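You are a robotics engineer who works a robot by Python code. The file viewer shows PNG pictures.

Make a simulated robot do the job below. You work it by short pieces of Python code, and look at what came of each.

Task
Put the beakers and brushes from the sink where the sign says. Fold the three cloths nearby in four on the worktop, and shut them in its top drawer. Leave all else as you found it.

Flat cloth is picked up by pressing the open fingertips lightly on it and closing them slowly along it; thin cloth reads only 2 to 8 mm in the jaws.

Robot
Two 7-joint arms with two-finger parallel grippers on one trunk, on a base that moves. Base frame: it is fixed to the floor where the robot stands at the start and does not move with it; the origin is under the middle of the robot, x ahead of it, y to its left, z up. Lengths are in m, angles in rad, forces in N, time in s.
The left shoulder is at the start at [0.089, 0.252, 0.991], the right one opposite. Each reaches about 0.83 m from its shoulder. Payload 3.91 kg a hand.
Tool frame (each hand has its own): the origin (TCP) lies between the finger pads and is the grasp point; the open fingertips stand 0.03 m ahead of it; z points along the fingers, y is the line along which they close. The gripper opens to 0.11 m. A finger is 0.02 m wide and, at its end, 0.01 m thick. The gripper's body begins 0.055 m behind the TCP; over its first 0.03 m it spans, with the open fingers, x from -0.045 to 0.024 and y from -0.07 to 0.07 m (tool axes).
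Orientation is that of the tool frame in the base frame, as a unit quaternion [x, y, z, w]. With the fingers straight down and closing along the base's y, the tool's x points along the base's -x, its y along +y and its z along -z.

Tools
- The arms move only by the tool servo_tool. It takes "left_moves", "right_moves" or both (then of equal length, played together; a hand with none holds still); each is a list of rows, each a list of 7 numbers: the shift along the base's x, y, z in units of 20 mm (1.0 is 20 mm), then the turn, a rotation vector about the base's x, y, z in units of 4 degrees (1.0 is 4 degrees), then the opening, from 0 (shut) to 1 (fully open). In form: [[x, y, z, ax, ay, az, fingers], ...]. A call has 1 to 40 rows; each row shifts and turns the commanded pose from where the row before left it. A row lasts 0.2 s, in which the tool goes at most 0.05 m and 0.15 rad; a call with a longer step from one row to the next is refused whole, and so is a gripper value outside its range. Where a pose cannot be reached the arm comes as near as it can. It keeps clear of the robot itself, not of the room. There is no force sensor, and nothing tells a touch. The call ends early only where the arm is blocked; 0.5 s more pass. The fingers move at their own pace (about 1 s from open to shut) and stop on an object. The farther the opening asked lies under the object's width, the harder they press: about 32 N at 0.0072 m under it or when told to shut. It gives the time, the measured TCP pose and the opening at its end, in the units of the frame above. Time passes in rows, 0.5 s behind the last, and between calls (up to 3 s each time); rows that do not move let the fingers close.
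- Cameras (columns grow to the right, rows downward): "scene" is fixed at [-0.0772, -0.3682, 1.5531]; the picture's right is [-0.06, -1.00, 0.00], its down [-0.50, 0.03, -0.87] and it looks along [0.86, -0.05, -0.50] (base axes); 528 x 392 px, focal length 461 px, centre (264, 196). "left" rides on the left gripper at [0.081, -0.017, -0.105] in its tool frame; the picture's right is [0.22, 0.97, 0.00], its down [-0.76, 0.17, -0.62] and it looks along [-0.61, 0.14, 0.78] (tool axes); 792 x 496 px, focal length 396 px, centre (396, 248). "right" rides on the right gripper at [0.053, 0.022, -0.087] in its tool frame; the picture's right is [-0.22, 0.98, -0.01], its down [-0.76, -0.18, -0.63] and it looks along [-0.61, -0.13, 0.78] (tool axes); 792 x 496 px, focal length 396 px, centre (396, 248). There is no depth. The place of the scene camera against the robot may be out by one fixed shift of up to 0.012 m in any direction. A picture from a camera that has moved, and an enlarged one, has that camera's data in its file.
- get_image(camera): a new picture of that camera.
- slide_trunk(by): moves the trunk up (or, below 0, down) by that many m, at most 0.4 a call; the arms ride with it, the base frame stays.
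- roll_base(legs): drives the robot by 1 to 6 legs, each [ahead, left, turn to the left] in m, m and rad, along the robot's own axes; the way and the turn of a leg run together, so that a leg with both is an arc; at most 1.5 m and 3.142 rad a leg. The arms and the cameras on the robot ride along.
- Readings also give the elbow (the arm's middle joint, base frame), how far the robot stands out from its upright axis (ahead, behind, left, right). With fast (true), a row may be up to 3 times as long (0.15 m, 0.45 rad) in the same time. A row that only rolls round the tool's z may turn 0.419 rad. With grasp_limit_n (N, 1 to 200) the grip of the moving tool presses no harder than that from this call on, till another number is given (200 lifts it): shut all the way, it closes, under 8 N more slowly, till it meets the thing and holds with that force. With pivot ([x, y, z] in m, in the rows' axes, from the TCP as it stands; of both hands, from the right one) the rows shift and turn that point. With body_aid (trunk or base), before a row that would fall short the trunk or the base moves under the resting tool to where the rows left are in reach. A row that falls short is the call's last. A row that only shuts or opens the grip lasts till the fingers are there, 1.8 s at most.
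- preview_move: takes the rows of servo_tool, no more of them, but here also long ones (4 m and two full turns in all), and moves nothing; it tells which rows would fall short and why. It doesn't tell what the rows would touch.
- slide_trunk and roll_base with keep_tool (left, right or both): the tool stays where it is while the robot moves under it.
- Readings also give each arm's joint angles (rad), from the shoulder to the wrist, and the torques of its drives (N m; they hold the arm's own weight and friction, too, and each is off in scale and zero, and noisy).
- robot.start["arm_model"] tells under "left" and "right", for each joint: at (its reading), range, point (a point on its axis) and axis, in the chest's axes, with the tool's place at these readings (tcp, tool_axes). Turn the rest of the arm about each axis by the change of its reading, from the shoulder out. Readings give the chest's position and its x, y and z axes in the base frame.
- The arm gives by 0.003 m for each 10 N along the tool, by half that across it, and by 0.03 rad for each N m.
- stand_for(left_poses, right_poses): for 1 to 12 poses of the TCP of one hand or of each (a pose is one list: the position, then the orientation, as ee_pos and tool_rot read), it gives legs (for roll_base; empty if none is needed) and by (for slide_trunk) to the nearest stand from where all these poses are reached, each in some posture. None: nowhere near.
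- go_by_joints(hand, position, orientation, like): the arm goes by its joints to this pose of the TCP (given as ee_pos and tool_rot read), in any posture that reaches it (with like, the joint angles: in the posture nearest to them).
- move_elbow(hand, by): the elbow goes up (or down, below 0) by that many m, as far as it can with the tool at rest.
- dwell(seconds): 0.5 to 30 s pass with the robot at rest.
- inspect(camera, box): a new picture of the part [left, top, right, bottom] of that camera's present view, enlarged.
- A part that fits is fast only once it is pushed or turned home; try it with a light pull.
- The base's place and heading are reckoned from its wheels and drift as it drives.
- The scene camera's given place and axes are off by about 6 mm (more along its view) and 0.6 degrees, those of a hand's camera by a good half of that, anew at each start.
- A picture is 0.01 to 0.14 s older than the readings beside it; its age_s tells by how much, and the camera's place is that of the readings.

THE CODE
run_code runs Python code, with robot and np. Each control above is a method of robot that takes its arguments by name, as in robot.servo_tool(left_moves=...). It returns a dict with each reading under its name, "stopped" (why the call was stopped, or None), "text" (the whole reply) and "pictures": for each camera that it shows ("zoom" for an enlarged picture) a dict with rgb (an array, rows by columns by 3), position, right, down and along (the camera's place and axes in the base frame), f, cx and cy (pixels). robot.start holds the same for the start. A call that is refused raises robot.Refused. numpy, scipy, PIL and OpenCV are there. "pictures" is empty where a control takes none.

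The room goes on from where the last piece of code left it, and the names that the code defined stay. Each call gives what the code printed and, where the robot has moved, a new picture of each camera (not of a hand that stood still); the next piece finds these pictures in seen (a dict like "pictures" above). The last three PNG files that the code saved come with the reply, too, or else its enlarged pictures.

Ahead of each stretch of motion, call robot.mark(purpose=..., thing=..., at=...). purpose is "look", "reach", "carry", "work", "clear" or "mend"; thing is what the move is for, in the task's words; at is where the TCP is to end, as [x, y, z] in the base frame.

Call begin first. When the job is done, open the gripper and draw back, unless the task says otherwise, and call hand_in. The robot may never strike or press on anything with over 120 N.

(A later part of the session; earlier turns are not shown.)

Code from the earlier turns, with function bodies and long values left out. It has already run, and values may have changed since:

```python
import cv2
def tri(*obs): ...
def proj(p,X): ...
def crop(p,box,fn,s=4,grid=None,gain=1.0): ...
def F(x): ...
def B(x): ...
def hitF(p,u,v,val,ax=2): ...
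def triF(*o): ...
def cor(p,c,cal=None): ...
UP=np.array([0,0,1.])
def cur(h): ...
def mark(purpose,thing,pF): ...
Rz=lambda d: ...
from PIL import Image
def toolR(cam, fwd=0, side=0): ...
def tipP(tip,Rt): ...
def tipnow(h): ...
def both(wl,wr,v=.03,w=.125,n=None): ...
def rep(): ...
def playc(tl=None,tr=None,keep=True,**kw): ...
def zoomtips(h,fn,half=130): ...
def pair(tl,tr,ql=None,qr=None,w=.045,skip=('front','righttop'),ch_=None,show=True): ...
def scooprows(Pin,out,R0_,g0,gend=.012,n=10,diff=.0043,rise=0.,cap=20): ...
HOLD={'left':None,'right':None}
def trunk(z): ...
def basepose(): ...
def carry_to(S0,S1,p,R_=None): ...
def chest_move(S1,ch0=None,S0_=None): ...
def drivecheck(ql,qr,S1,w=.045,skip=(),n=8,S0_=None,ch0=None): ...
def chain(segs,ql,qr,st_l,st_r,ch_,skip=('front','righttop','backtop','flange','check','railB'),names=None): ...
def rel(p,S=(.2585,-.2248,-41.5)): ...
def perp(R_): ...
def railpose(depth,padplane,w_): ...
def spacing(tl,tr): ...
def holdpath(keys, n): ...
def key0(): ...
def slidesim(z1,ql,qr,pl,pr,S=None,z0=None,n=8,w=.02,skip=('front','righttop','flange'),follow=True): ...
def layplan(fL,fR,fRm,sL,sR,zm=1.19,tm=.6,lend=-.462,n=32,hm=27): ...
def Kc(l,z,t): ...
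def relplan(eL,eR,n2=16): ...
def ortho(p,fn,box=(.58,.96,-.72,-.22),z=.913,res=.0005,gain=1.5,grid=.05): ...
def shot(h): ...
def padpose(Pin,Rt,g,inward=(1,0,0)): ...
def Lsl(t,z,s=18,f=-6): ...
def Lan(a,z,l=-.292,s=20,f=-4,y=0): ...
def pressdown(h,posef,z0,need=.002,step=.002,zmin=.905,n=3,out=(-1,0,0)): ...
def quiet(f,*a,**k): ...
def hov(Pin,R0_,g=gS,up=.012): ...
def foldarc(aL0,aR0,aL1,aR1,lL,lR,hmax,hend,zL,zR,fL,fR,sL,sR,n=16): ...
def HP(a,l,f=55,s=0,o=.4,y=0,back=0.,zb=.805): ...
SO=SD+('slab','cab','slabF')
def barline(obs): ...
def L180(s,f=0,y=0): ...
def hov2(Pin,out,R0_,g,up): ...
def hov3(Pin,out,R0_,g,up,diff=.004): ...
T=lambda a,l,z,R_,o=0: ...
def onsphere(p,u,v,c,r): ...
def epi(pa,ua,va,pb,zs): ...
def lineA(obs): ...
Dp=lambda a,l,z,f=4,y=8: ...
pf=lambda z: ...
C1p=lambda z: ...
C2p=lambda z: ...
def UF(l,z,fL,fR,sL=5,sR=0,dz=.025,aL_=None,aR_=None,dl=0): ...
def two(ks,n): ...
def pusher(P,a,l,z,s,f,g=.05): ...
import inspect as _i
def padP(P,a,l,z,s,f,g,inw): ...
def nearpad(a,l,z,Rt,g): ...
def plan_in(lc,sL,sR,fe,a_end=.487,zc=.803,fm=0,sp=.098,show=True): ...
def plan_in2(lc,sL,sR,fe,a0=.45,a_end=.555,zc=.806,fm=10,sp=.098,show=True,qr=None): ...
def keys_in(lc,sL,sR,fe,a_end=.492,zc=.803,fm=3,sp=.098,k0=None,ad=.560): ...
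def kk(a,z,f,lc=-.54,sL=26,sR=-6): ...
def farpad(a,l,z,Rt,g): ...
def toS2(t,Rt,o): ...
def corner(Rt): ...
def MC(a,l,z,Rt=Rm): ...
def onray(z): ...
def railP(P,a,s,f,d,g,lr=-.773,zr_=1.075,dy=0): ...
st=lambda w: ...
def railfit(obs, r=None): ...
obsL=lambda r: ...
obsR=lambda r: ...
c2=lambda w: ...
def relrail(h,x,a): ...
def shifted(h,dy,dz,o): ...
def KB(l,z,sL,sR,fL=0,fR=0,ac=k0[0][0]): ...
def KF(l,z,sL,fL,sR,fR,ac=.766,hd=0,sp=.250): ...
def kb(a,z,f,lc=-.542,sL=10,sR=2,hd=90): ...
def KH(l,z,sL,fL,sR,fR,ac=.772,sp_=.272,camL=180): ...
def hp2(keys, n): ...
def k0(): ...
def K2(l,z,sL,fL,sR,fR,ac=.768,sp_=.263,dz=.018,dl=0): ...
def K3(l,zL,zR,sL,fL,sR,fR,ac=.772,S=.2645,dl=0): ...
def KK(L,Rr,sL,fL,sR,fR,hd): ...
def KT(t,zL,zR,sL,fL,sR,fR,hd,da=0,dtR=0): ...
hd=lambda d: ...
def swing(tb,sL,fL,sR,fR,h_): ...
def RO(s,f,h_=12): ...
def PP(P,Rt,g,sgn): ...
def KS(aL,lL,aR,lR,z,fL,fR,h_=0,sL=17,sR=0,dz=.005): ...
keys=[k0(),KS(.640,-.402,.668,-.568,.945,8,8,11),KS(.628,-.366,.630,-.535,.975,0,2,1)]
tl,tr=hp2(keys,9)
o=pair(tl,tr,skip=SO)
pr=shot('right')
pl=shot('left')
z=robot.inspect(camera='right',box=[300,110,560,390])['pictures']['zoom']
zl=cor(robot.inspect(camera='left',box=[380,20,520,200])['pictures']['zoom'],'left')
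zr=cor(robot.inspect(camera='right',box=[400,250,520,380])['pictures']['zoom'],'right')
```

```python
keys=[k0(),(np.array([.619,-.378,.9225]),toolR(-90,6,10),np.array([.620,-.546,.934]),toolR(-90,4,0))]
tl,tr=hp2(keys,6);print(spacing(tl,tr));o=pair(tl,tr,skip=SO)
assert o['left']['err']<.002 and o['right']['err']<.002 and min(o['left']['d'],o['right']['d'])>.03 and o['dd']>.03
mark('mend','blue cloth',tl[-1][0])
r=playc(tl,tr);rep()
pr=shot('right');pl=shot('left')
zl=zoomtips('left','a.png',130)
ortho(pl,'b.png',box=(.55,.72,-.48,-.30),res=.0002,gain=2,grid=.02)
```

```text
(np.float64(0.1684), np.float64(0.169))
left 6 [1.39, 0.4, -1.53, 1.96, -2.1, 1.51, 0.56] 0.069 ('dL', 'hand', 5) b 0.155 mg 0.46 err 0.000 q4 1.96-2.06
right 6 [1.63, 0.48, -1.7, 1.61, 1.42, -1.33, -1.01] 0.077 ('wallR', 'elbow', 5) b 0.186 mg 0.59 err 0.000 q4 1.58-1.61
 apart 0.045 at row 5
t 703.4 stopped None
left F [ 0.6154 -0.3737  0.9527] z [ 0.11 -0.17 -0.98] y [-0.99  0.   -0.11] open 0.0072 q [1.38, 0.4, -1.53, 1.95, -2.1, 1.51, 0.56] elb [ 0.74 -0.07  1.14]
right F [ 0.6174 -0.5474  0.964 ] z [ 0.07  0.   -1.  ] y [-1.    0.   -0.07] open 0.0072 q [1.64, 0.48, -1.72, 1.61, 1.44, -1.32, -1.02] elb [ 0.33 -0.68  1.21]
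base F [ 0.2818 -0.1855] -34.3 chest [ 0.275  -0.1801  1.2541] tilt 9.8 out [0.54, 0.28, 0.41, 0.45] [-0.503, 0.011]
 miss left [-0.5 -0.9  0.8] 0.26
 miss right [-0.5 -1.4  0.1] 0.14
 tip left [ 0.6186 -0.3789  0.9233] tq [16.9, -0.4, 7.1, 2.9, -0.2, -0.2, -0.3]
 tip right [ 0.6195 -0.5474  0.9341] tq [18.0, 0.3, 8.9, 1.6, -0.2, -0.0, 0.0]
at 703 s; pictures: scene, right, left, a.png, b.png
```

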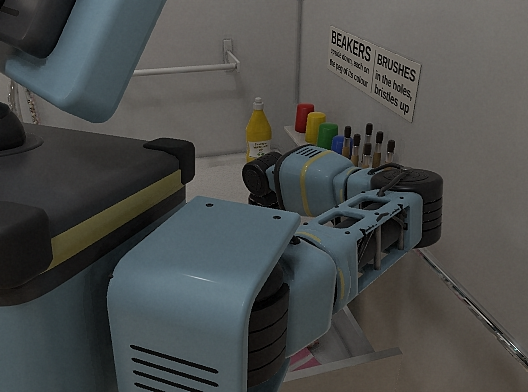

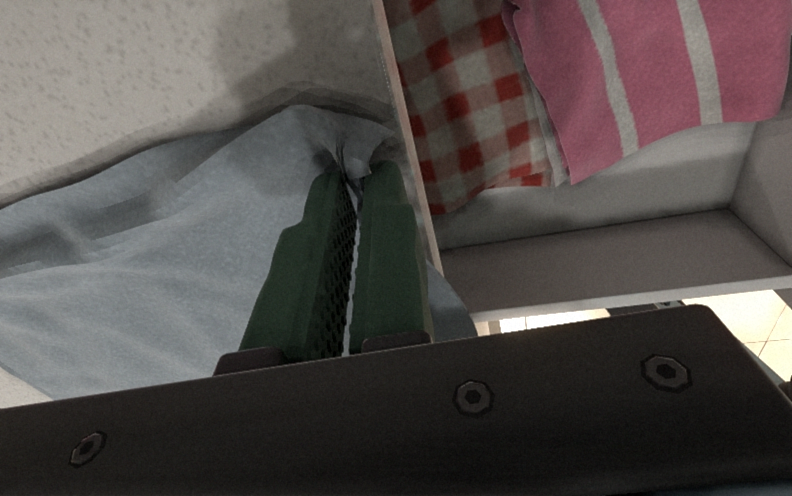

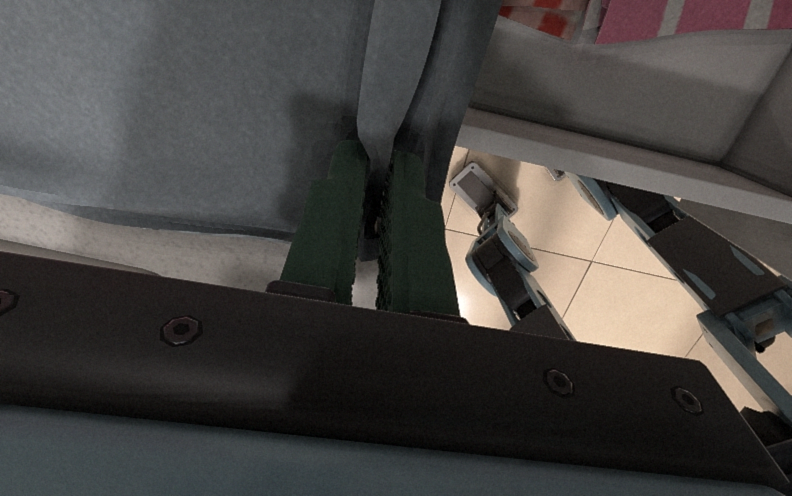

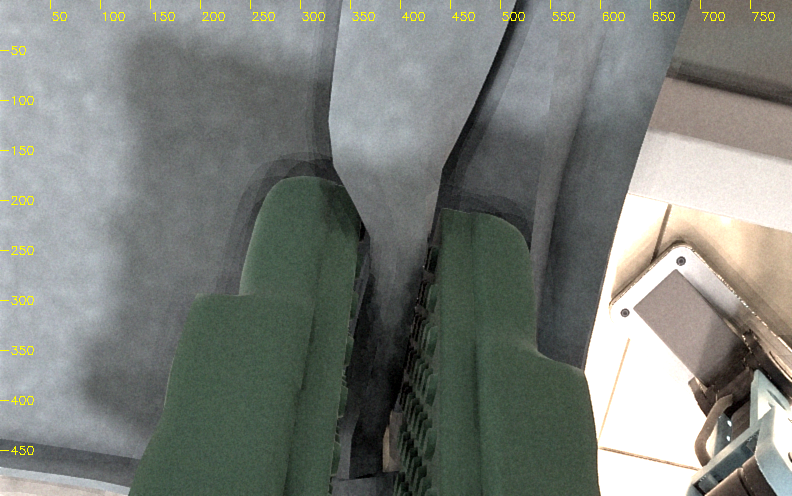

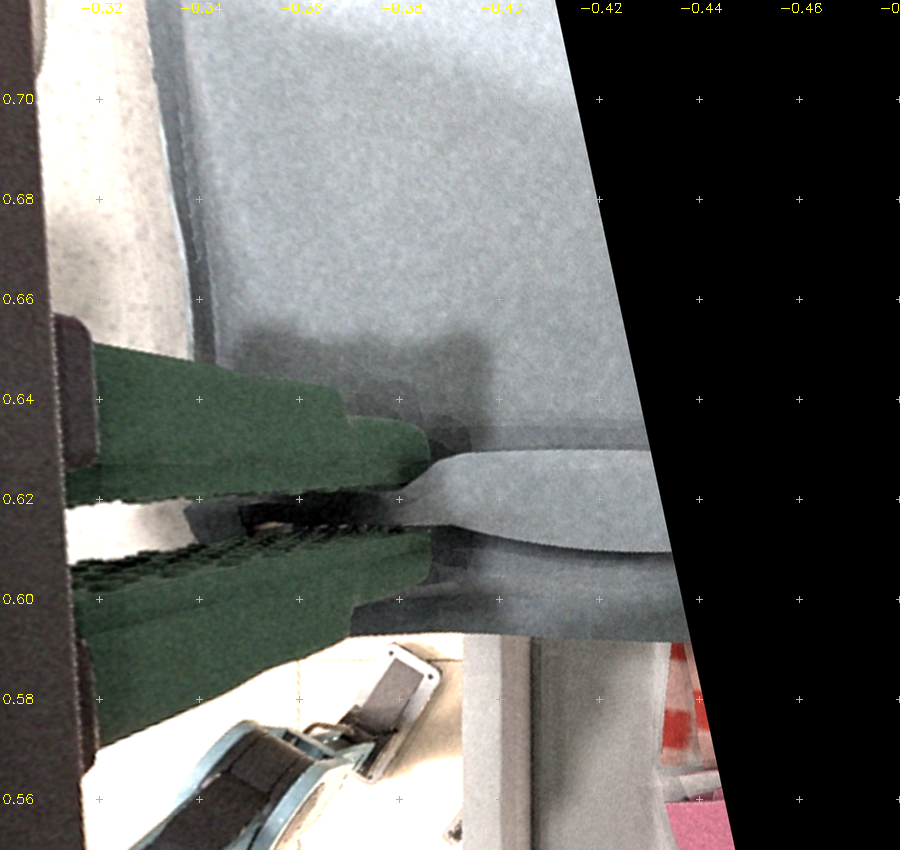

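```python
zr=cor(robot.inspect(camera='right',box=[390,230,520,350])['pictures']['zoom'],'right')
crop(zr,(0,0,792,496),'a.png',1,50,2.2)
print(F(np.array(pl['position'])),F(np.array(pr['position'])))
for uv in[(478,333),(470,315),(455,293),(440,275),(428,263)]:
    print(uv,[hitF(pr,*uv,z_) for z_ in(.895,.903,.912)])
for uv in[(443,198),(455,150),(475,85),(497,15)]:
    print('L',uv,[hitF(pl,*uv,z_) for z_ in(.895,.903,.912)])
```

```text
[ 0.6126 -0.4226  1.0572] [ 0.5842 -0.6127  1.0479]
(478, 333) [array([ 0.5893, -0.4193,  0.895 ]), array([ 0.589 , -0.4294,  0.903 ]), array([ 0.5887, -0.4408,  0.912 ])]
(470, 315) [array([ 0.5921, -0.4361,  0.895 ]), array([ 0.5917, -0.4453,  0.903 ]), array([ 0.5912, -0.4557,  0.912 ])]
(455, 293) [array([ 0.598 , -0.4553,  0.895 ]), array([ 0.5973, -0.4636,  0.903 ]), array([ 0.5965, -0.4728,  0.912 ])]
(440, 275) [array([ 0.6039, -0.47  ,  0.895 ]), array([ 0.6028, -0.4775,  0.903 ]), array([ 0.6017, -0.4859,  0.912 ])]
(428, 263) [array([ 0.6086, -0.4794,  0.895 ]), array([ 0.6073, -0.4864,  0.903 ]), array([ 0.6059, -0.4942,  0.912 ])]
L (443, 198) [array([ 0.5894, -0.3656,  0.895 ]), array([ 0.5905, -0.3684,  0.903 ]), array([ 0.5918, -0.3716,  0.912 ])]
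L (455, 150) [array([ 0.5902, -0.3867,  0.895 ]), array([ 0.5913, -0.3885,  0.903 ]), array([ 0.5925, -0.3905,  0.912 ])]
L (475, 85) [array([ 0.5897, -0.412 ,  0.895 ]), array([ 0.5908, -0.4125,  0.903 ]), array([ 0.5921, -0.4131,  0.912 ])]
L (497, 15) [array([ 0.5891, -0.4354,  0.895 ]), array([ 0.5903, -0.4348,  0.903 ]), array([ 0.5916, -0.4341,  0.912 ])]
at 703 s; pictures: a.png
```

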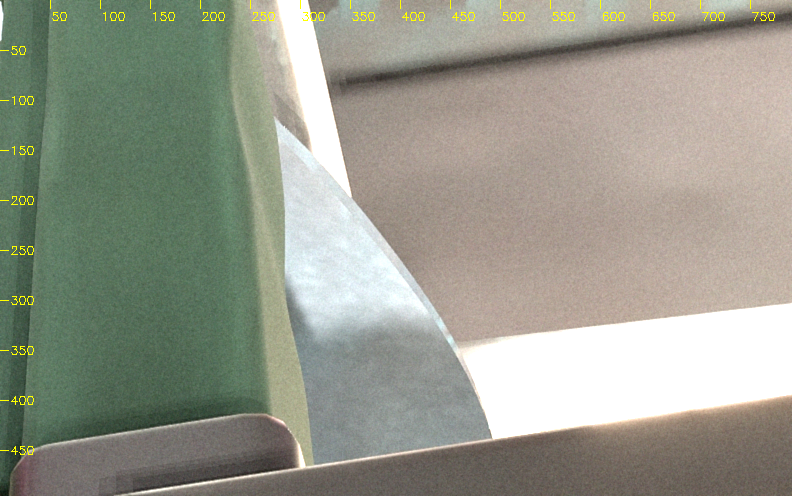

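```python
def OP(a,z,th,g,l=-.375,side=10,cmd=None):
    Rt=toolR(-90,th,side);return (padpose([a,l,z],Rt,g,(-1,0,0)),Rt,(g if cmd is None else cmd)/.11)
G=.046
def rows_(lst): return [(tipP(t,R_),R_,o_) for t,R_,o_ in lst]
seq=[OP(.605,.9205,4,.019,-.378,cmd=.020),OP(.592,.9185,2,.033,-.377,cmd=.033),OP(.580,.9175,0,G,-.376),
     OP(.5795,.9120,7,G),OP(.580,.9065,14,G),OP(.582,.9005,21,G),OP(.584,.895,28,G),OP(.590,.891,34,G),OP(.597,.889,37,G),OP(.597,.889,37,G),
     OP(.596,.894,36,G),OP(.5955,.899,35,G),OP(.5965,.906,32,G),OP(.599,.9125,28,G)]
seq2=[OP(.601,.9135,23,.040),OP(.602,.9135,18,.034),OP(.6035,.913,12,.028),OP(.605,.9124,8,.023),OP(.607,.912,6,.018,cmd=.018),OP(.610,.9118,8,.013,cmd=.013),OP(.612,.9118,10,.009,cmd=.007),OP(.613,.9118,12,.007,cmd=0)]
tl=rows_(seq+seq2)
o=pair(tl,None,skip=SO)
for t,R_,g in seq+seq2:
    y=R_[:,1]*np.sign(R_[0,1]);print(np.round(t+y*g*.11/2,4),np.round(t-y*g*.11/2,4))
```

```text
left 22 [1.39, 0.37, -1.6, 1.99, -2.21, 1.54, 0.63] 0.037 ('dL', 'hand', 8) b 0.102 mg 0.19 err 0.000 q4 1.95-2.03
right 22 [1.64, 0.48, -1.72, 1.61, 1.43, -1.32, -1.02] 0.078 ('wallR', 'elbow', 0) b 0.192 mg 0.69 err 0.000 q4 1.61-1.61
 apart 0.045 at row 0
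[ 0.6245 -0.378   0.9219] [ 0.6045 -0.378   0.9205]
[ 0.625  -0.377   0.9197] [ 0.592  -0.377   0.9185]
[ 0.626  -0.376   0.9175] [ 0.58   -0.376   0.9175]
[ 0.6252 -0.375   0.9176] [ 0.5795 -0.375   0.912 ]
[ 0.6246 -0.375   0.9176] [ 0.58   -0.375   0.9065]
[ 0.6249 -0.375   0.917 ] [ 0.582  -0.375   0.9005]
[ 0.6246 -0.375   0.9166] [ 0.584 -0.375  0.895]
[ 0.6281 -0.375   0.9167] [ 0.59  -0.375  0.891]
[ 0.6337 -0.375   0.9167] [ 0.597 -0.375  0.889]
[ 0.6337 -0.375   0.9167] [ 0.597 -0.375  0.889]
[ 0.6332 -0.375   0.921 ] [ 0.596 -0.375  0.894]
[ 0.6332 -0.375   0.9254] [ 0.5955 -0.375   0.899 ]
[ 0.6355 -0.375   0.9304] [ 0.5965 -0.375   0.906 ]
[ 0.6396 -0.375   0.9341] [ 0.599  -0.375   0.9125]
[ 0.6378 -0.375   0.9291] [ 0.601  -0.375   0.9135]
[ 0.6343 -0.375   0.924 ] [ 0.602  -0.375   0.9135]
[ 0.6309 -0.375   0.9188] [ 0.6035 -0.375   0.913 ]
[ 0.6278 -0.375   0.9156] [ 0.605  -0.375   0.9124]
[ 0.6249 -0.375   0.9139] [ 0.607 -0.375  0.912]
[ 0.6229 -0.375   0.9136] [ 0.61   -0.375   0.9118]
[ 0.6199 -0.375   0.9132] [ 0.613 -0.375  0.912]
[ 0.6164 -0.375   0.9125] [ 0.6164 -0.375   0.9125]
at 703 s; pictures: none, as the robot has not moved
```

```python
tl=rows_(seq)
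mark('mend','blue cloth',tl[-1][0])
r=playc(tl,None);rep()
pl=shot('left');zl=zoomtips('left','a.png',150)
zr=cor(robot.inspect(camera='right',box=[390,230,520,350])['pictures']['zoom'],'right');crop(zr,(0,0,792,496),'b.png',1,50,2.2)
```

```text
t 706.7 stopped None
left F [ 0.6047 -0.3704  0.9505] z [ 0.46 -0.18 -0.87] y [-0.88  0.   -0.47] open 0.0461 q [1.6, 0.22, -1.88, 2.04, -2.3, 1.61, 0.88] elb [ 0.73 -0.13  1.2 ]
right F [ 0.6176 -0.5474  0.9642] z [ 0.07  0.   -1.  ] y [-1.    0.   -0.07] open 0.0072 q [1.64, 0.48, -1.72, 1.6, 1.44, -1.32, -1.02] elb [ 0.33 -0.68  1.21]
base F [ 0.2818 -0.1854] -34.3 chest [ 0.2751 -0.18    1.2542] tilt 9.7 out [0.54, 0.28, 0.37, 0.45] [-0.503, 0.011]
 miss left [-0.7 -0.6  1.1] 0.37
 tip left [ 0.6186 -0.3757  0.9245] tq [16.0, -0.4, 6.8, 2.5, -0.3, 0.1, -0.2]
 tip right [ 0.6197 -0.5473  0.9343] tq [17.8, 0.3, 8.6, 1.4, -0.1, 0.0, -0.0]
at 707 s; pictures: scene, left, a.png, b.png
```

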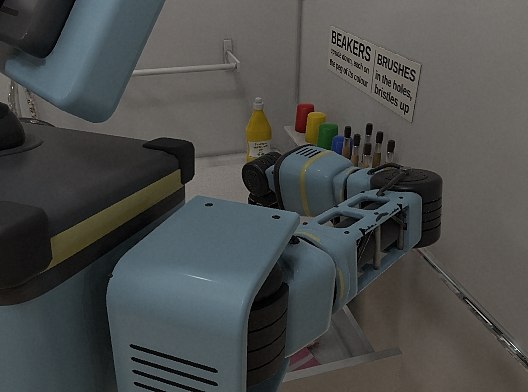

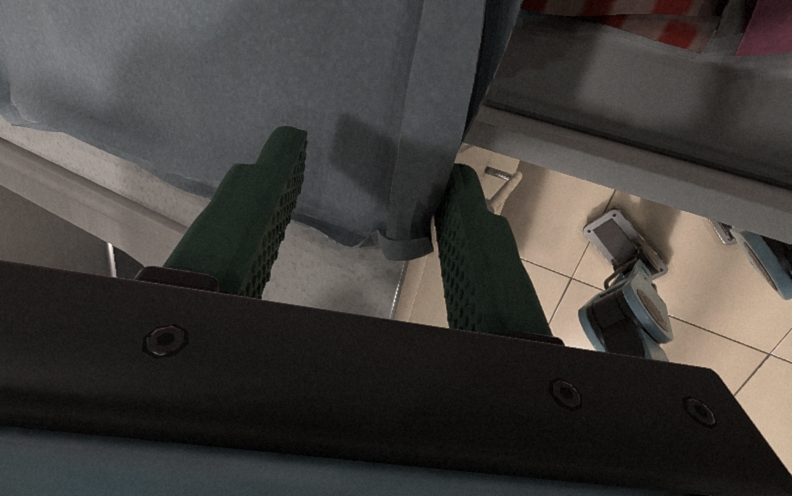

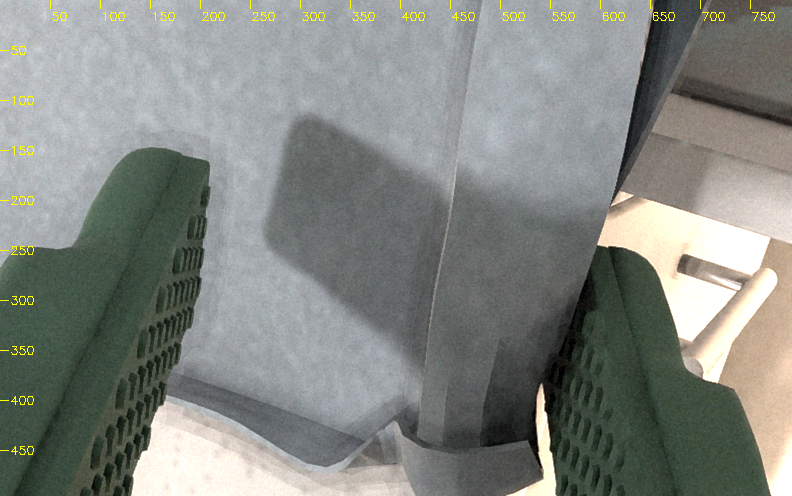

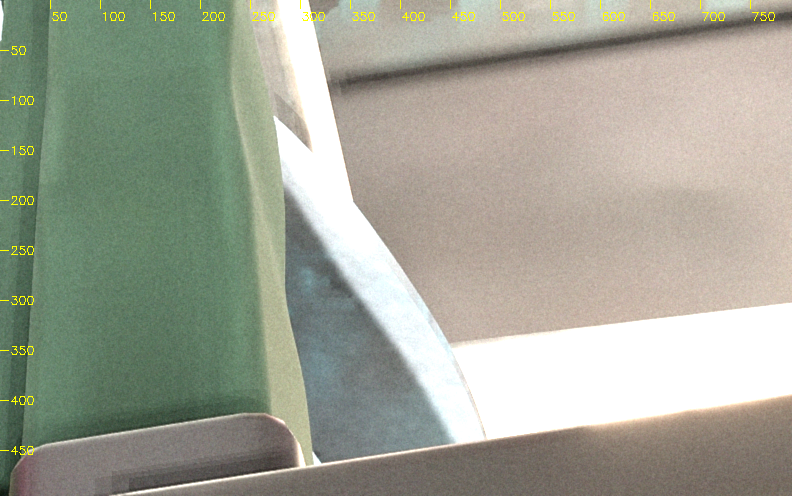

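```python
zl=cor(robot.inspect(camera='left',box=[370,130,530,270])['pictures']['zoom'],'left')
im=np.clip((zl['rgb'].astype(float)/255)**.55*330,0,255).astype(np.uint8).copy()
p_,R_,_=cur('left');y=R_[:,1]*np.sign(R_[0,1]);tp=p_+R_[:,2]*.03-y*.023
for d in(0,.005,.01,.015,.02):
    for s_x in(-.01,.01):
        u,v=proj(zl,B(tp-R_[:,2]*d+R_[:,0]*s_x));cv2.circle(im,(int(u),int(v)),2,(255,255,0),-1)
Image.fromarray(im).save('a.png')
ortho(pl,'b.png',box=(.56,.68,-.45,-.31),res=.00015,gain=2.2,grid=.02,z=.915)
print(F(np.array(pl['position'])))
```

```text
[ 0.5636 -0.4182  1.0436]
at 707 s; pictures: a.png, b.png
```

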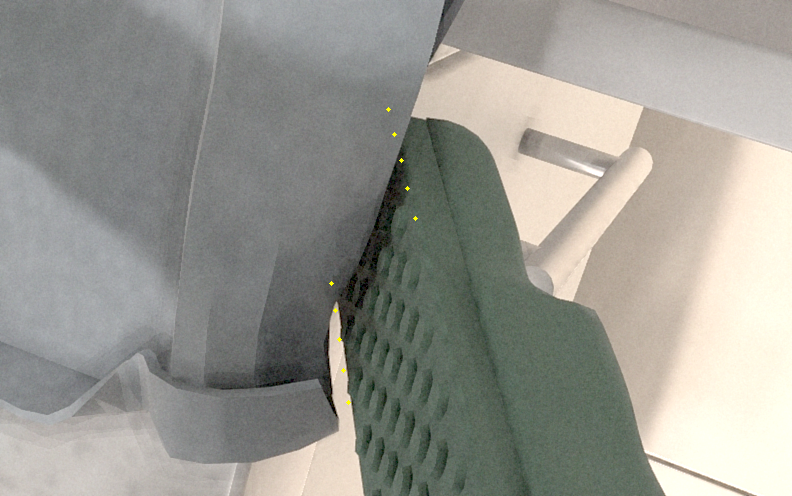

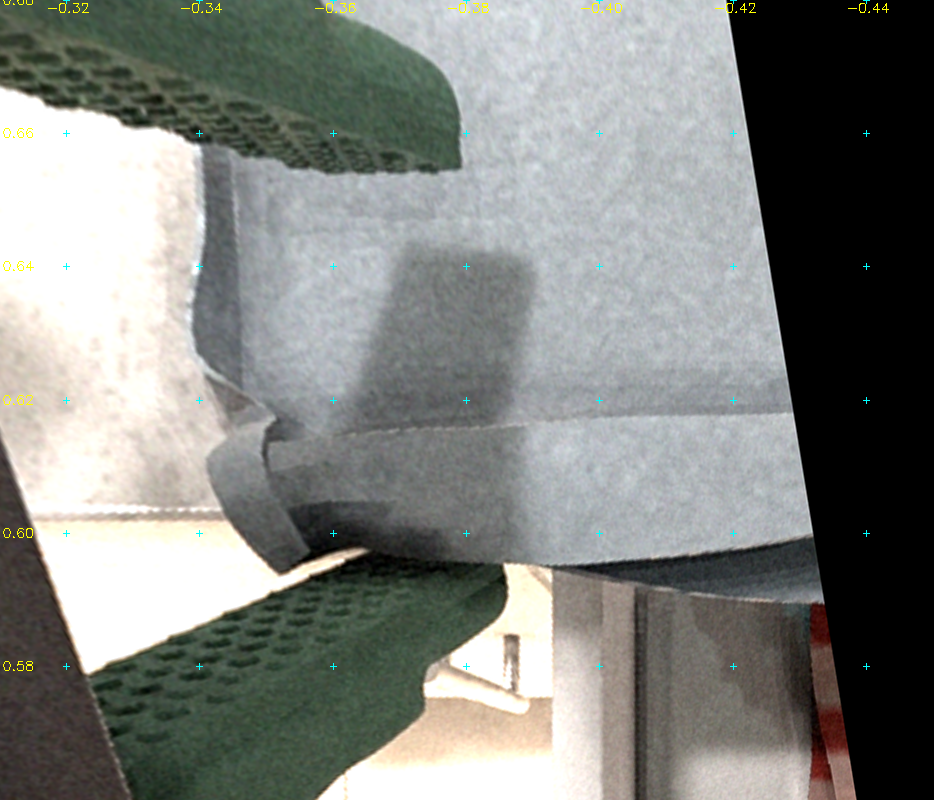

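```python
tipR=HOLD['right'][0]+HOLD['right'][1][:,2]*.03
Ltip=np.array([.598,-.378,.912])
for sd in(-12,-16,-20,-24):
    Rt=toolR(-90,8,sd);tr=both(None,[(tipR,Rt,0)])[1];o=pair(None,tr,skip=SO,show=False)
    # where the left fingertip would appear
    Rn=cur('right')[1];pn=cur('right')[0];X=Rt.T@(Ltip-tr[-1][0]);print(sd,len(tr),'%.3f'%o['right']['d'],o['right']['wl'],o['right']['q'].round(2),proj(pr,B(pn+Rn@X)).round())
```

```text
-12 4 0.059 ('block', 'fore', 3) [ 1.57  0.57 -1.63  1.59  1.56 -1.21 -1.19] [467. 347.]
-16 4 0.048 ('block', 'fore', 3) [ 1.54  0.58 -1.6   1.55  1.63 -1.2  -1.26] [464. 330.]
-20 5 0.035 ('block', 'fore', 4) [ 1.52  0.59 -1.58  1.51  1.7  -1.2  -1.34] [461. 314.]
-24 5 0.023 ('block', 'fore', 4) [ 1.49  0.6  -1.55  1.47  1.77 -1.21 -1.41] [458. 298.]
at 707 s; pictures: none, as the robot has not moved
```

```python
Rt=toolR(-90,12,-20);tr=both(None,[(tipR+UP*.002,Rt,0)])[1];o=pair(None,tr,skip=SO)
assert o['right']['d']>.03
mark('look','blue cloth',tr[-1][0])
r=playc(None,tr)
pr=shot('right');u,v=proj(pr,B(Ltip));print(u,v)
zr=cor(robot.inspect(camera='right',box=[int(u-70),int(v-55),int(u+70),int(v+33)])['pictures']['zoom'],'right');crop(zr,(0,0,792,496),'b.png',1,50,2.2)
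```

```text
left 5 [1.6, 0.23, -1.88, 2.03, -2.3, 1.61, 0.89] 0.061 ('dL', 'hand', 0) b 0.120 mg 0.40 err 0.000 q4 2.03-2.03
right 5 [1.51, 0.63, -1.57, 1.57, 1.67, -1.13, -1.33] 0.038 ('block', 'fore', 4) b 0.196 mg 0.72 err 0.000 q4 1.57-1.61
 apart 0.058 at row 0
t 708.1 stopped None
left F [ 0.6045 -0.3703  0.9504] z [ 0.47 -0.18 -0.87] y [-0.88  0.   -0.47] open 0.0461 q [1.6, 0.22, -1.88, 2.04, -2.3, 1.61, 0.88] elb [ 0.73 -0.13  1.2 ]
right F [ 0.6144 -0.5581  0.9633] z [ 0.19  0.34 -0.92] y [-0.98  0.01 -0.2 ] open 0.0072 q [1.5, 0.63, -1.56, 1.57, 1.66, -1.14, -1.33] elb [ 0.28 -0.7   1.18]
base F [ 0.2818 -0.1854] -34.3 chest [ 0.2751 -0.18    1.2542] tilt 9.7 out [0.55, 0.28, 0.37, 0.5] [-0.503, 0.011]
 miss right [ 0.3 -1.8 -0.3] 0.42
460.48469578331253 321.9228377434018
at 708 s; pictures: scene, right, b.png
```

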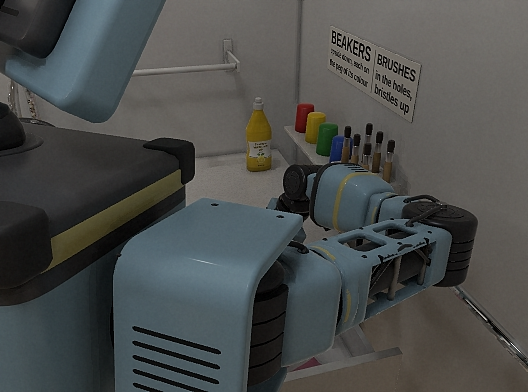

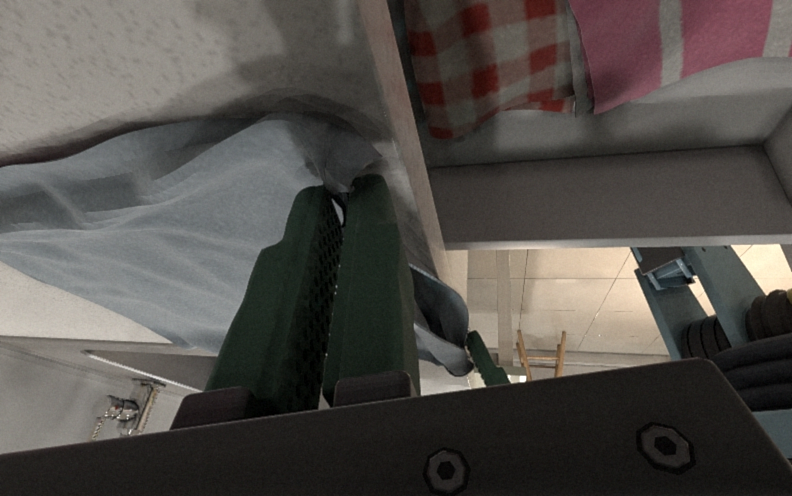

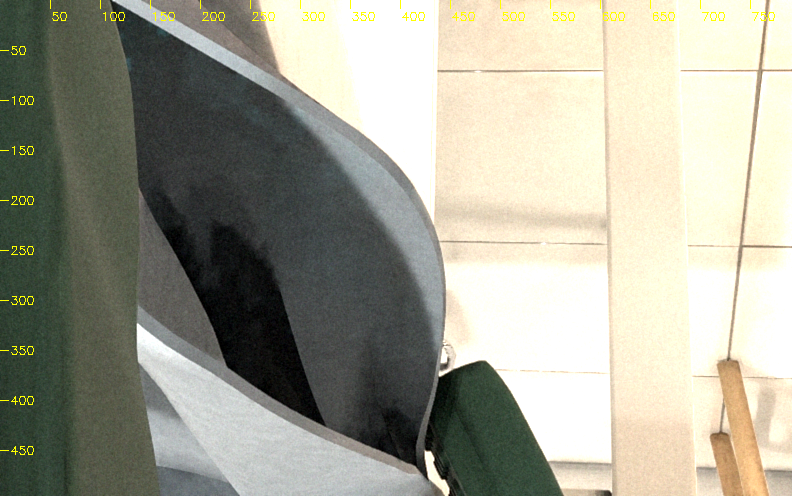

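```python
zr=cor(robot.inspect(camera='right',box=[410,310,530,385])['pictures']['zoom'],'right')
im=np.clip((zr['rgb'].astype(float)/255)**.6*330,0,255).astype(np.uint8).copy()
p_,R_,_=cur('left');y=R_[:,1]*np.sign(R_[0,1]);tp=p_+R_[:,2]*.03-y*.023
for d in(0,.005,.01,.015,.02):
    for s_x,c in((-.01,(255,0,0)),(.01,(255,255,0))):
        u,v=proj(zr,B(tp-R_[:,2]*d+R_[:,0]*s_x));cv2.circle(im,(int(u),int(v)),2,c,-1)
Image.fromarray(im).save('a.png');print(tp,F(np.array(pr['position'])))
```

```text
[ 0.59822821 -0.3754836   0.91348223] [ 0.5728 -0.6458  1.0077]
at 708 s; pictures: a.png
```

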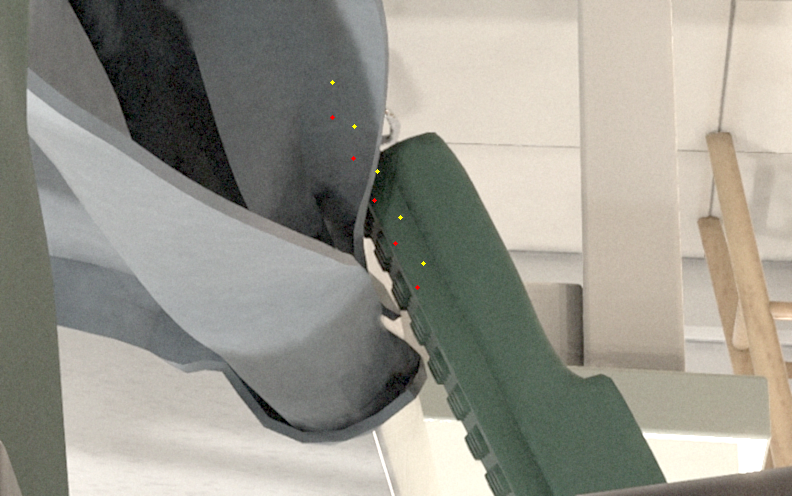

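```python
seq=[OP(.598,.910,23,.046,side=8),OP(.597,.908,17,.046,side=6),OP(.597,.9075,12,.042,side=4),OP(.598,.9092,6.5,.038,side=3),OP(.602,.9103,3.5,.034,side=3),OP(.606,.9098,3.5,.030,side=3)]
tl=rows_(seq)+scooprows(np.array([.636,-.375,.9095]),(-1,0,0),toolR(-90,0,3),.030,gend=.007,n=8,diff=.002,rise=.0005)
o=pair(tl,None,skip=SO)
assert o['dd']>.025 and o['left']['err']<.002
mark('mend','blue cloth',tl[-1][0])
r=playc(tl,None);rep()
zl=zoomtips('left','a.png',110)
pr=shot('right');u,v=proj(pr,B(tipnow('left')))
zr=cor(robot.inspect(camera='right',box=[int(u-60),int(v-30),int(u+60),int(v+50)])['pictures']['zoom'],'right');crop(zr,(0,0,792,496),'b.png',1,50,2.2)
```

```text
left 15 [1.56, 0.32, -1.76, 1.86, -1.99, 1.45, 0.63] 0.056 ('dL', 'hand', 11) b 0.133 mg 0.44 err 0.000 q4 1.84-2.00
right 15 [1.5, 0.63, -1.56, 1.57, 1.66, -1.14, -1.33] 0.038 ('block', 'fore', 0) b 0.212 mg 0.86 err 0.000 q4 1.57-1.57
 apart 0.063 at row 11
t 711.7 stopped None
left F [ 0.6266 -0.3742  0.9409] z [ 0.18 -0.05 -0.98] y [-0.98 -0.   -0.18] open 0.0066 q [1.56, 0.32, -1.74, 1.86, -1.99, 1.46, 0.62] elb [ 0.74 -0.1   1.19]
right F [ 0.6142 -0.5579  0.9635] z [ 0.19  0.34 -0.92] y [-0.98  0.01 -0.2 ] open 0.0072 q [1.5, 0.63, -1.56, 1.57, 1.66, -1.14, -1.33] elb [ 0.28 -0.7   1.18]
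base F [ 0.2818 -0.1855] -34.3 chest [ 0.2747 -0.1798  1.2542] tilt 9.7 out [0.55, 0.28, 0.39, 0.5] [-0.503, 0.011]
 miss left [-0.5 -0.7  2.1] 0.2
 tip left [ 0.632  -0.3758  0.9114] tq [16.5, 0.6, 6.3, 1.4, -0.2, -0.1, -0.4]
 tip right [ 0.62   -0.5476  0.9359] tq [16.9, 0.7, 8.9, 2.0, 0.1, 0.3, -0.0]
at 712 s; pictures: scene, left, a.png, b.png
```

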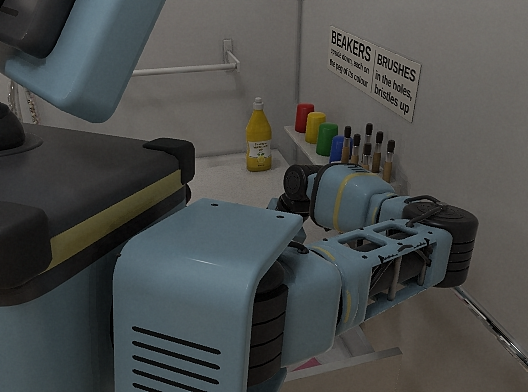

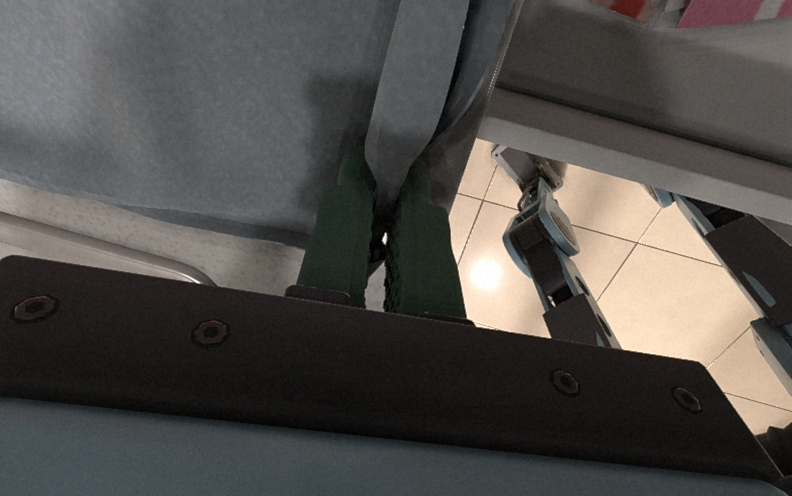

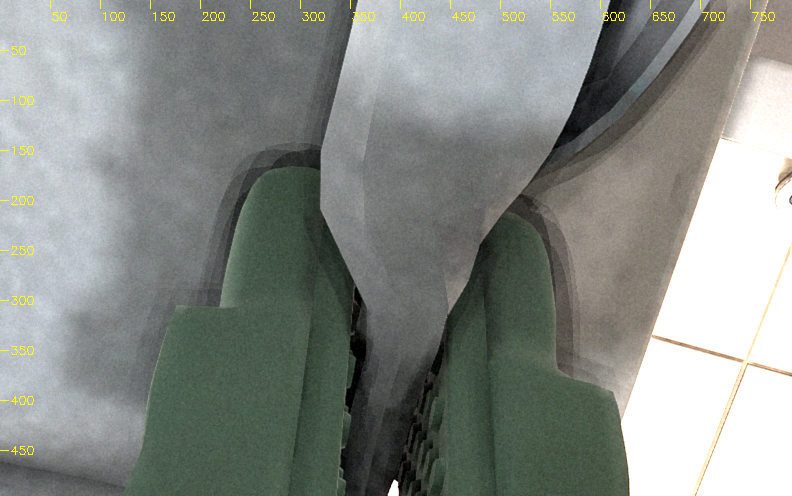

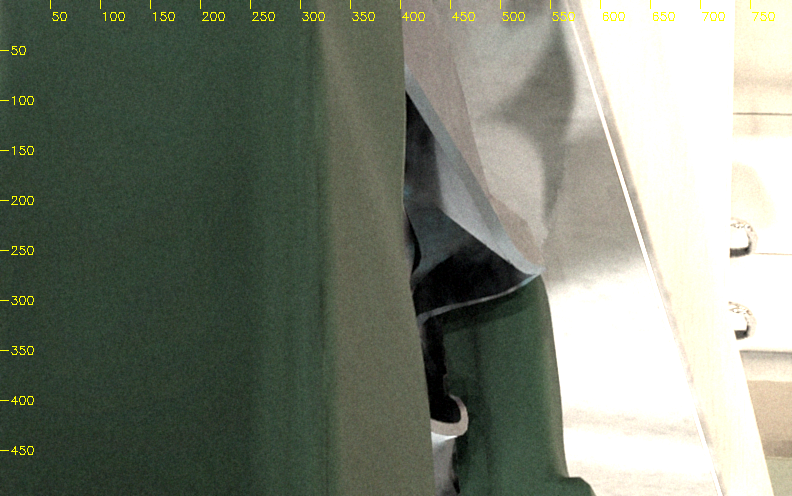

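```python
keys=[k0(),(np.array([.645,-.373,.958]),toolR(-90,10,6),np.array([.640,-.542,.966]),toolR(-90,14,-16))]
tl,tr=hp2(keys,6);print(spacing(tl,tr));o=pair(tl,tr,skip=SO)
assert o['left']['err']<.002 and o['right']['err']<.002 and min(o['left']['d'],o['right']['d'])>.03 and o['dd']>.03
mark('work','blue cloth',tl[-1][0])
r=playc(tl,tr);rep()
zl=zoomtips('left','a.png',150)
pr=shot('right');u,v=proj(pr,B(tipnow('left')))
zr=cor(robot.inspect(camera='right',box=[int(u-90),int(v-110),int(u+90),int(v+20)])['pictures']['zoom'],'right');crop(zr,(0,0,792,496),'b.png',1,50,2.2)
```

```text
(np.float64(0.1693), np.float64(0.1727))
left 6 [1.62, 0.39, -1.68, 1.93, -1.93, 1.48, 0.59] 0.064 ('dL', 'hand', 0) b 0.170 mg 0.53 err 0.000 q4 1.87-1.93
right 6 [1.57, 0.6, -1.56, 1.59, 1.6, -1.16, -1.25] 0.042 ('block', 'fore', 0) b 0.208 mg 0.84 err 0.000 q4 1.58-1.59
 apart 0.064 at row 0
t 713.5 stopped None
left F [ 0.6384 -0.3709  0.9883] z [ 0.18 -0.1  -0.98] y [-0.98  0.   -0.18] open 0.0066 q [1.62, 0.38, -1.68, 1.93, -1.93, 1.48, 0.59] elb [ 0.75 -0.08  1.21]
right F [ 0.633  -0.5519  0.9945] z [ 0.23  0.27 -0.93] y [-0.97 -0.   -0.24] open 0.0072 q [1.56, 0.6, -1.55, 1.59, 1.6, -1.17, -1.25] elb [ 0.3 -0.7  1.2]
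base F [ 0.2818 -0.1854] -34.3 chest [ 0.275  -0.1801  1.2542] tilt 9.7 out [0.56, 0.28, 0.41, 0.48] [-0.503, 0.011]
 miss left [-1.4 -1.   0.9] 0.34
 miss right [-0.1 -1.7  0.5] 0.21
 tip left [ 0.6437 -0.374   0.9589] tq [17.6, -1.0, 7.4, 1.4, -0.1, -0.2, -0.4]
 tip right [ 0.6399 -0.5437  0.9665] tq [17.9, 0.7, 8.9, 1.8, 0.0, 0.4, -0.0]
at 713 s; pictures: scene, right, left, a.png, b.png
```

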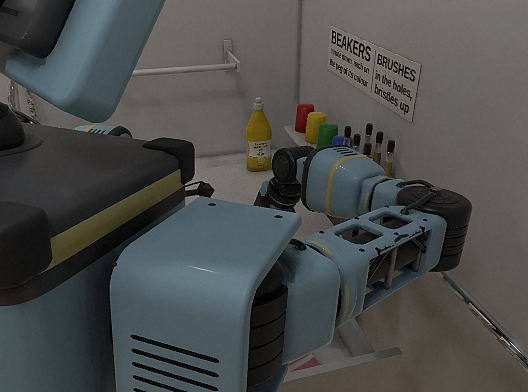

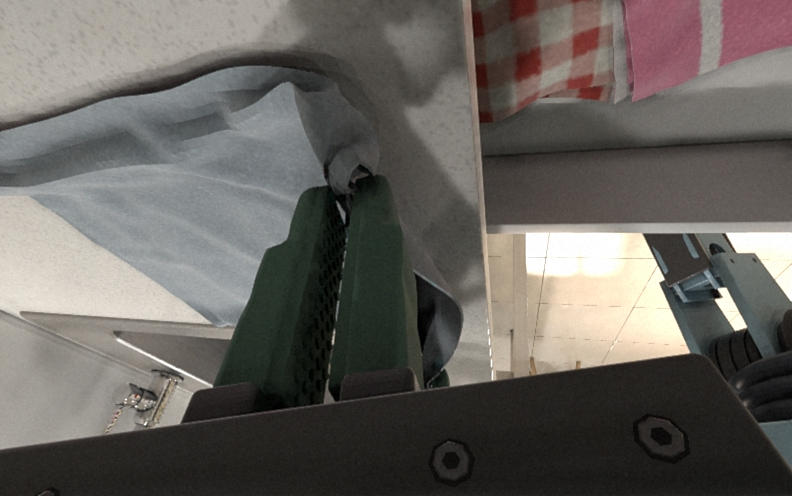

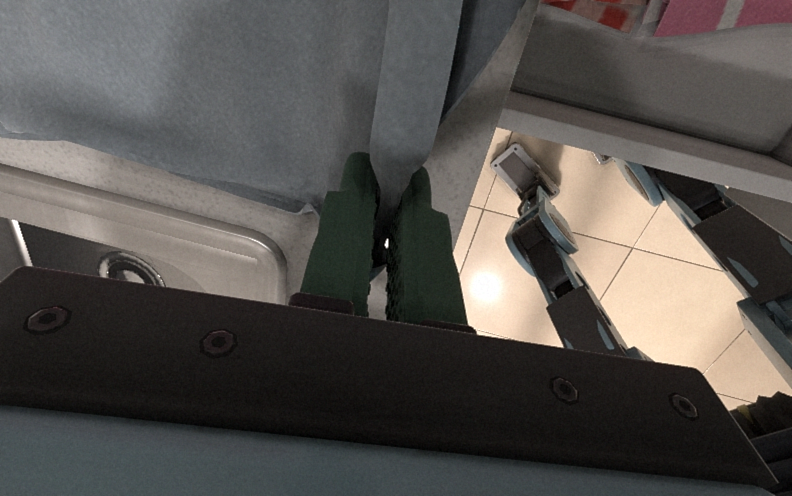

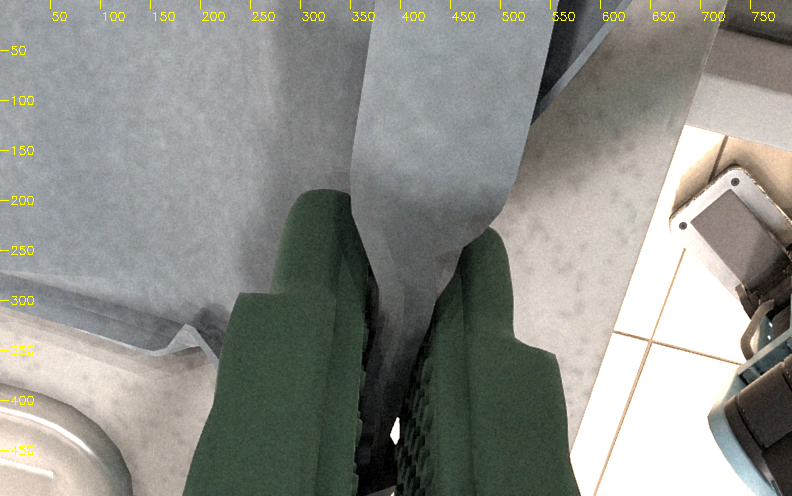

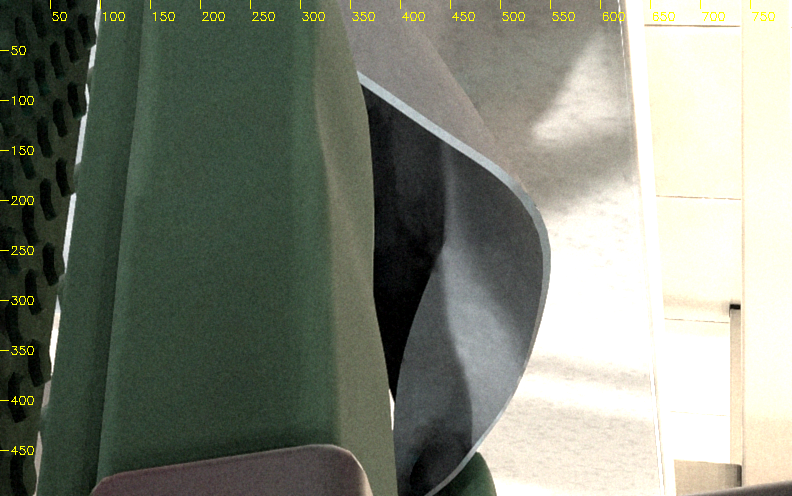

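```python
for uv in[(33,197),(80,231),(150,279),(220,326)]:print(hitF(pr,*uv,.912))
pl=shot('left')
for uv in[(10,135),(100,157),(200,188),(290,210)]:print('L',hitF(pl,*uv,.912))
ortho(pr,'a.png',box=(.58,.96,-.62,-.28),res=.0005,gain=1.5)
```

```text
[ 0.9006 -0.4963  0.912 ]
[ 0.9019 -0.4577  0.912 ]
[ 0.9    -0.3853  0.912 ]
[ 0.8951 -0.282   0.912 ]
L [ 0.8482 -0.3272  0.912 ]
L [ 0.7981 -0.3281  0.912 ]
L [ 0.7433 -0.3252  0.912 ]
L [ 0.6938 -0.3261  0.912 ]
at 713 s; pictures: a.png
```

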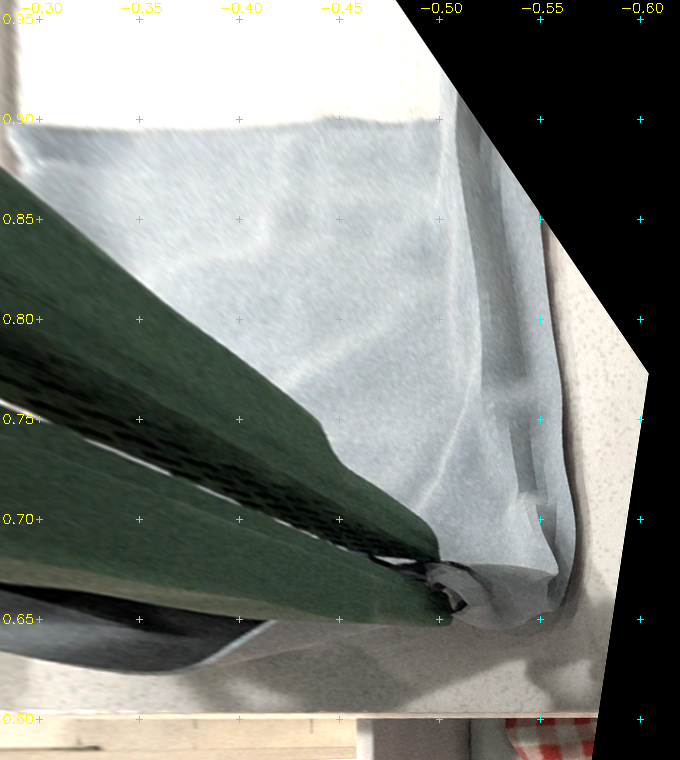

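```python
def K4(aL,lL,zL,aR,lR,zR,fL,sL,fR,sR): return (np.array([aL,lL,zL]),toolR(-90,fL,sL),np.array([aR,lR,zR]),toolR(-90,fR,sR))
for fL,sL,fR,sR in[(24,12,35,-4),(24,17,35,-8),(20,12,33,0)]:
    keys=[k0(),K4(.685,-.368,.998,.684,-.537,1.008,12,8,18,-12),K4(.748,-.362,1.012,.750,-.531,1.022,16,10,25,-8),K4(.812,-.359,.985,.816,-.528,.995,21,sL,32,sR),K4(.842,-.358,.940,.848,-.527,.950,fL,sL,fR,sR)]
    tl,tr=hp2(keys,16);print(spacing(tl,tr));o=pair(tl,tr,skip=SO)
```

```text
(np.float64(0.1693), np.float64(0.1694))
left 16 [1.61, 0.59, -1.73, 1.67, -2.17, 1.22, 0.22] 0.105 ('tap1', 'elbow', 15) b 0.170 mg 0.52 err 0.000 q4 1.67-1.94
right 16 [1.52, 0.09, -1.57, 0.9, 1.32, -0.82, -1.33] 0.061 ('wallR', 'elbow', 0) b 0.147 mg 0.49 err 0.000 q4 0.90-1.59
 apart 0.062 at row 15
(np.float64(0.1693), np.float64(0.1694))
left 16 [1.58, 0.65, -1.71, 1.72, -2.22, 1.14, 0.22] 0.102 ('tap1', 'fore', 15) b 0.170 mg 0.52 err 0.000 q4 1.72-1.94
right 16 [1.5, 0.09, -1.52, 0.85, 1.42, -0.82, -1.46] 0.061 ('wallR', 'elbow', 0) b 0.147 mg 0.49 err 0.000 q4 0.85-1.59
 apart 0.065 at row 7
(np.float64(0.1693), np.float64(0.1694))
left 16 [1.6, 0.6, -1.7, 1.63, -2.08, 1.2, 0.15] 0.102 ('tap1', 'fore', 15) b 0.170 mg 0.52 err 0.000 q4 1.63-1.94
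right 16 [1.55, 0.05, -1.6, 0.89, 1.27, -0.86, -1.24] 0.061 ('wallR', 'elbow', 0) b 0.144 mg 0.45 err 0.000 q4 0.89-1.59
 apart 0.055 at row 12
at 713 s; pictures: none, as the robot has not moved
```

```python
fL,sL,fR,sR=24,12,35,-4
keys=[k0(),K4(.685,-.368,.998,.684,-.537,1.008,12,8,18,-12),K4(.748,-.362,1.012,.750,-.531,1.022,16,10,25,-8),K4(.812,-.359,.985,.816,-.528,.995,21,sL,32,sR),K4(.842,-.358,.940,.848,-.527,.950,fL,sL,fR,sR)]
tl,tr=hp2(keys,16)
mark('work','blue cloth',tl[-1][0])
r=playc(tl,tr);rep()
pr=shot('right');pl=shot('left')
ortho(pr,'a.png',box=(.68,.94,-.60,-.30),res=.0003,gain=1.5,z=.92)
ortho(pl,'b.png',box=(.68,.94,-.50,-.26),res=.0003,gain=1.7,z=.915)
```

```text
t 717.1 stopped None
left F [ 0.8292 -0.3529  0.9682] z [ 0.4  -0.21 -0.89] y [-0.91  0.   -0.41] open 0.0066 q [1.61, 0.59, -1.72, 1.68, -2.18, 1.23, 0.22] elb [ 0.76 -0.01  1.21]
right F [ 0.8309 -0.5306  0.9748] z [ 0.57  0.07 -0.82] y [-0.82  0.   -0.57] open 0.007 q [1.52, 0.09, -1.56, 0.9, 1.33, -0.82, -1.33] elb [ 0.42 -0.58  1.18]
base F [ 0.2818 -0.1854] -34.3 chest [ 0.2752 -0.18    1.2541] tilt 9.8 out [0.68, 0.28, 0.48, 0.32] [-0.503, 0.011]
 miss left [-0.8 -1.1  1.4] 0.36
 miss right [ 0.1 -1.5  0.3] 0.13
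 tip left [ 0.8413 -0.3592  0.9415] tq [18.2, 0.4, 7.4, 1.8, -0.3, -0.4, -0.2]
 tip right [ 0.8481 -0.5285  0.9503] tq [20.5, -0.6, 6.6, 2.0, -0.3, 0.6, 0.0]
at 717 s; pictures: scene, right, left, a.png, b.png
```

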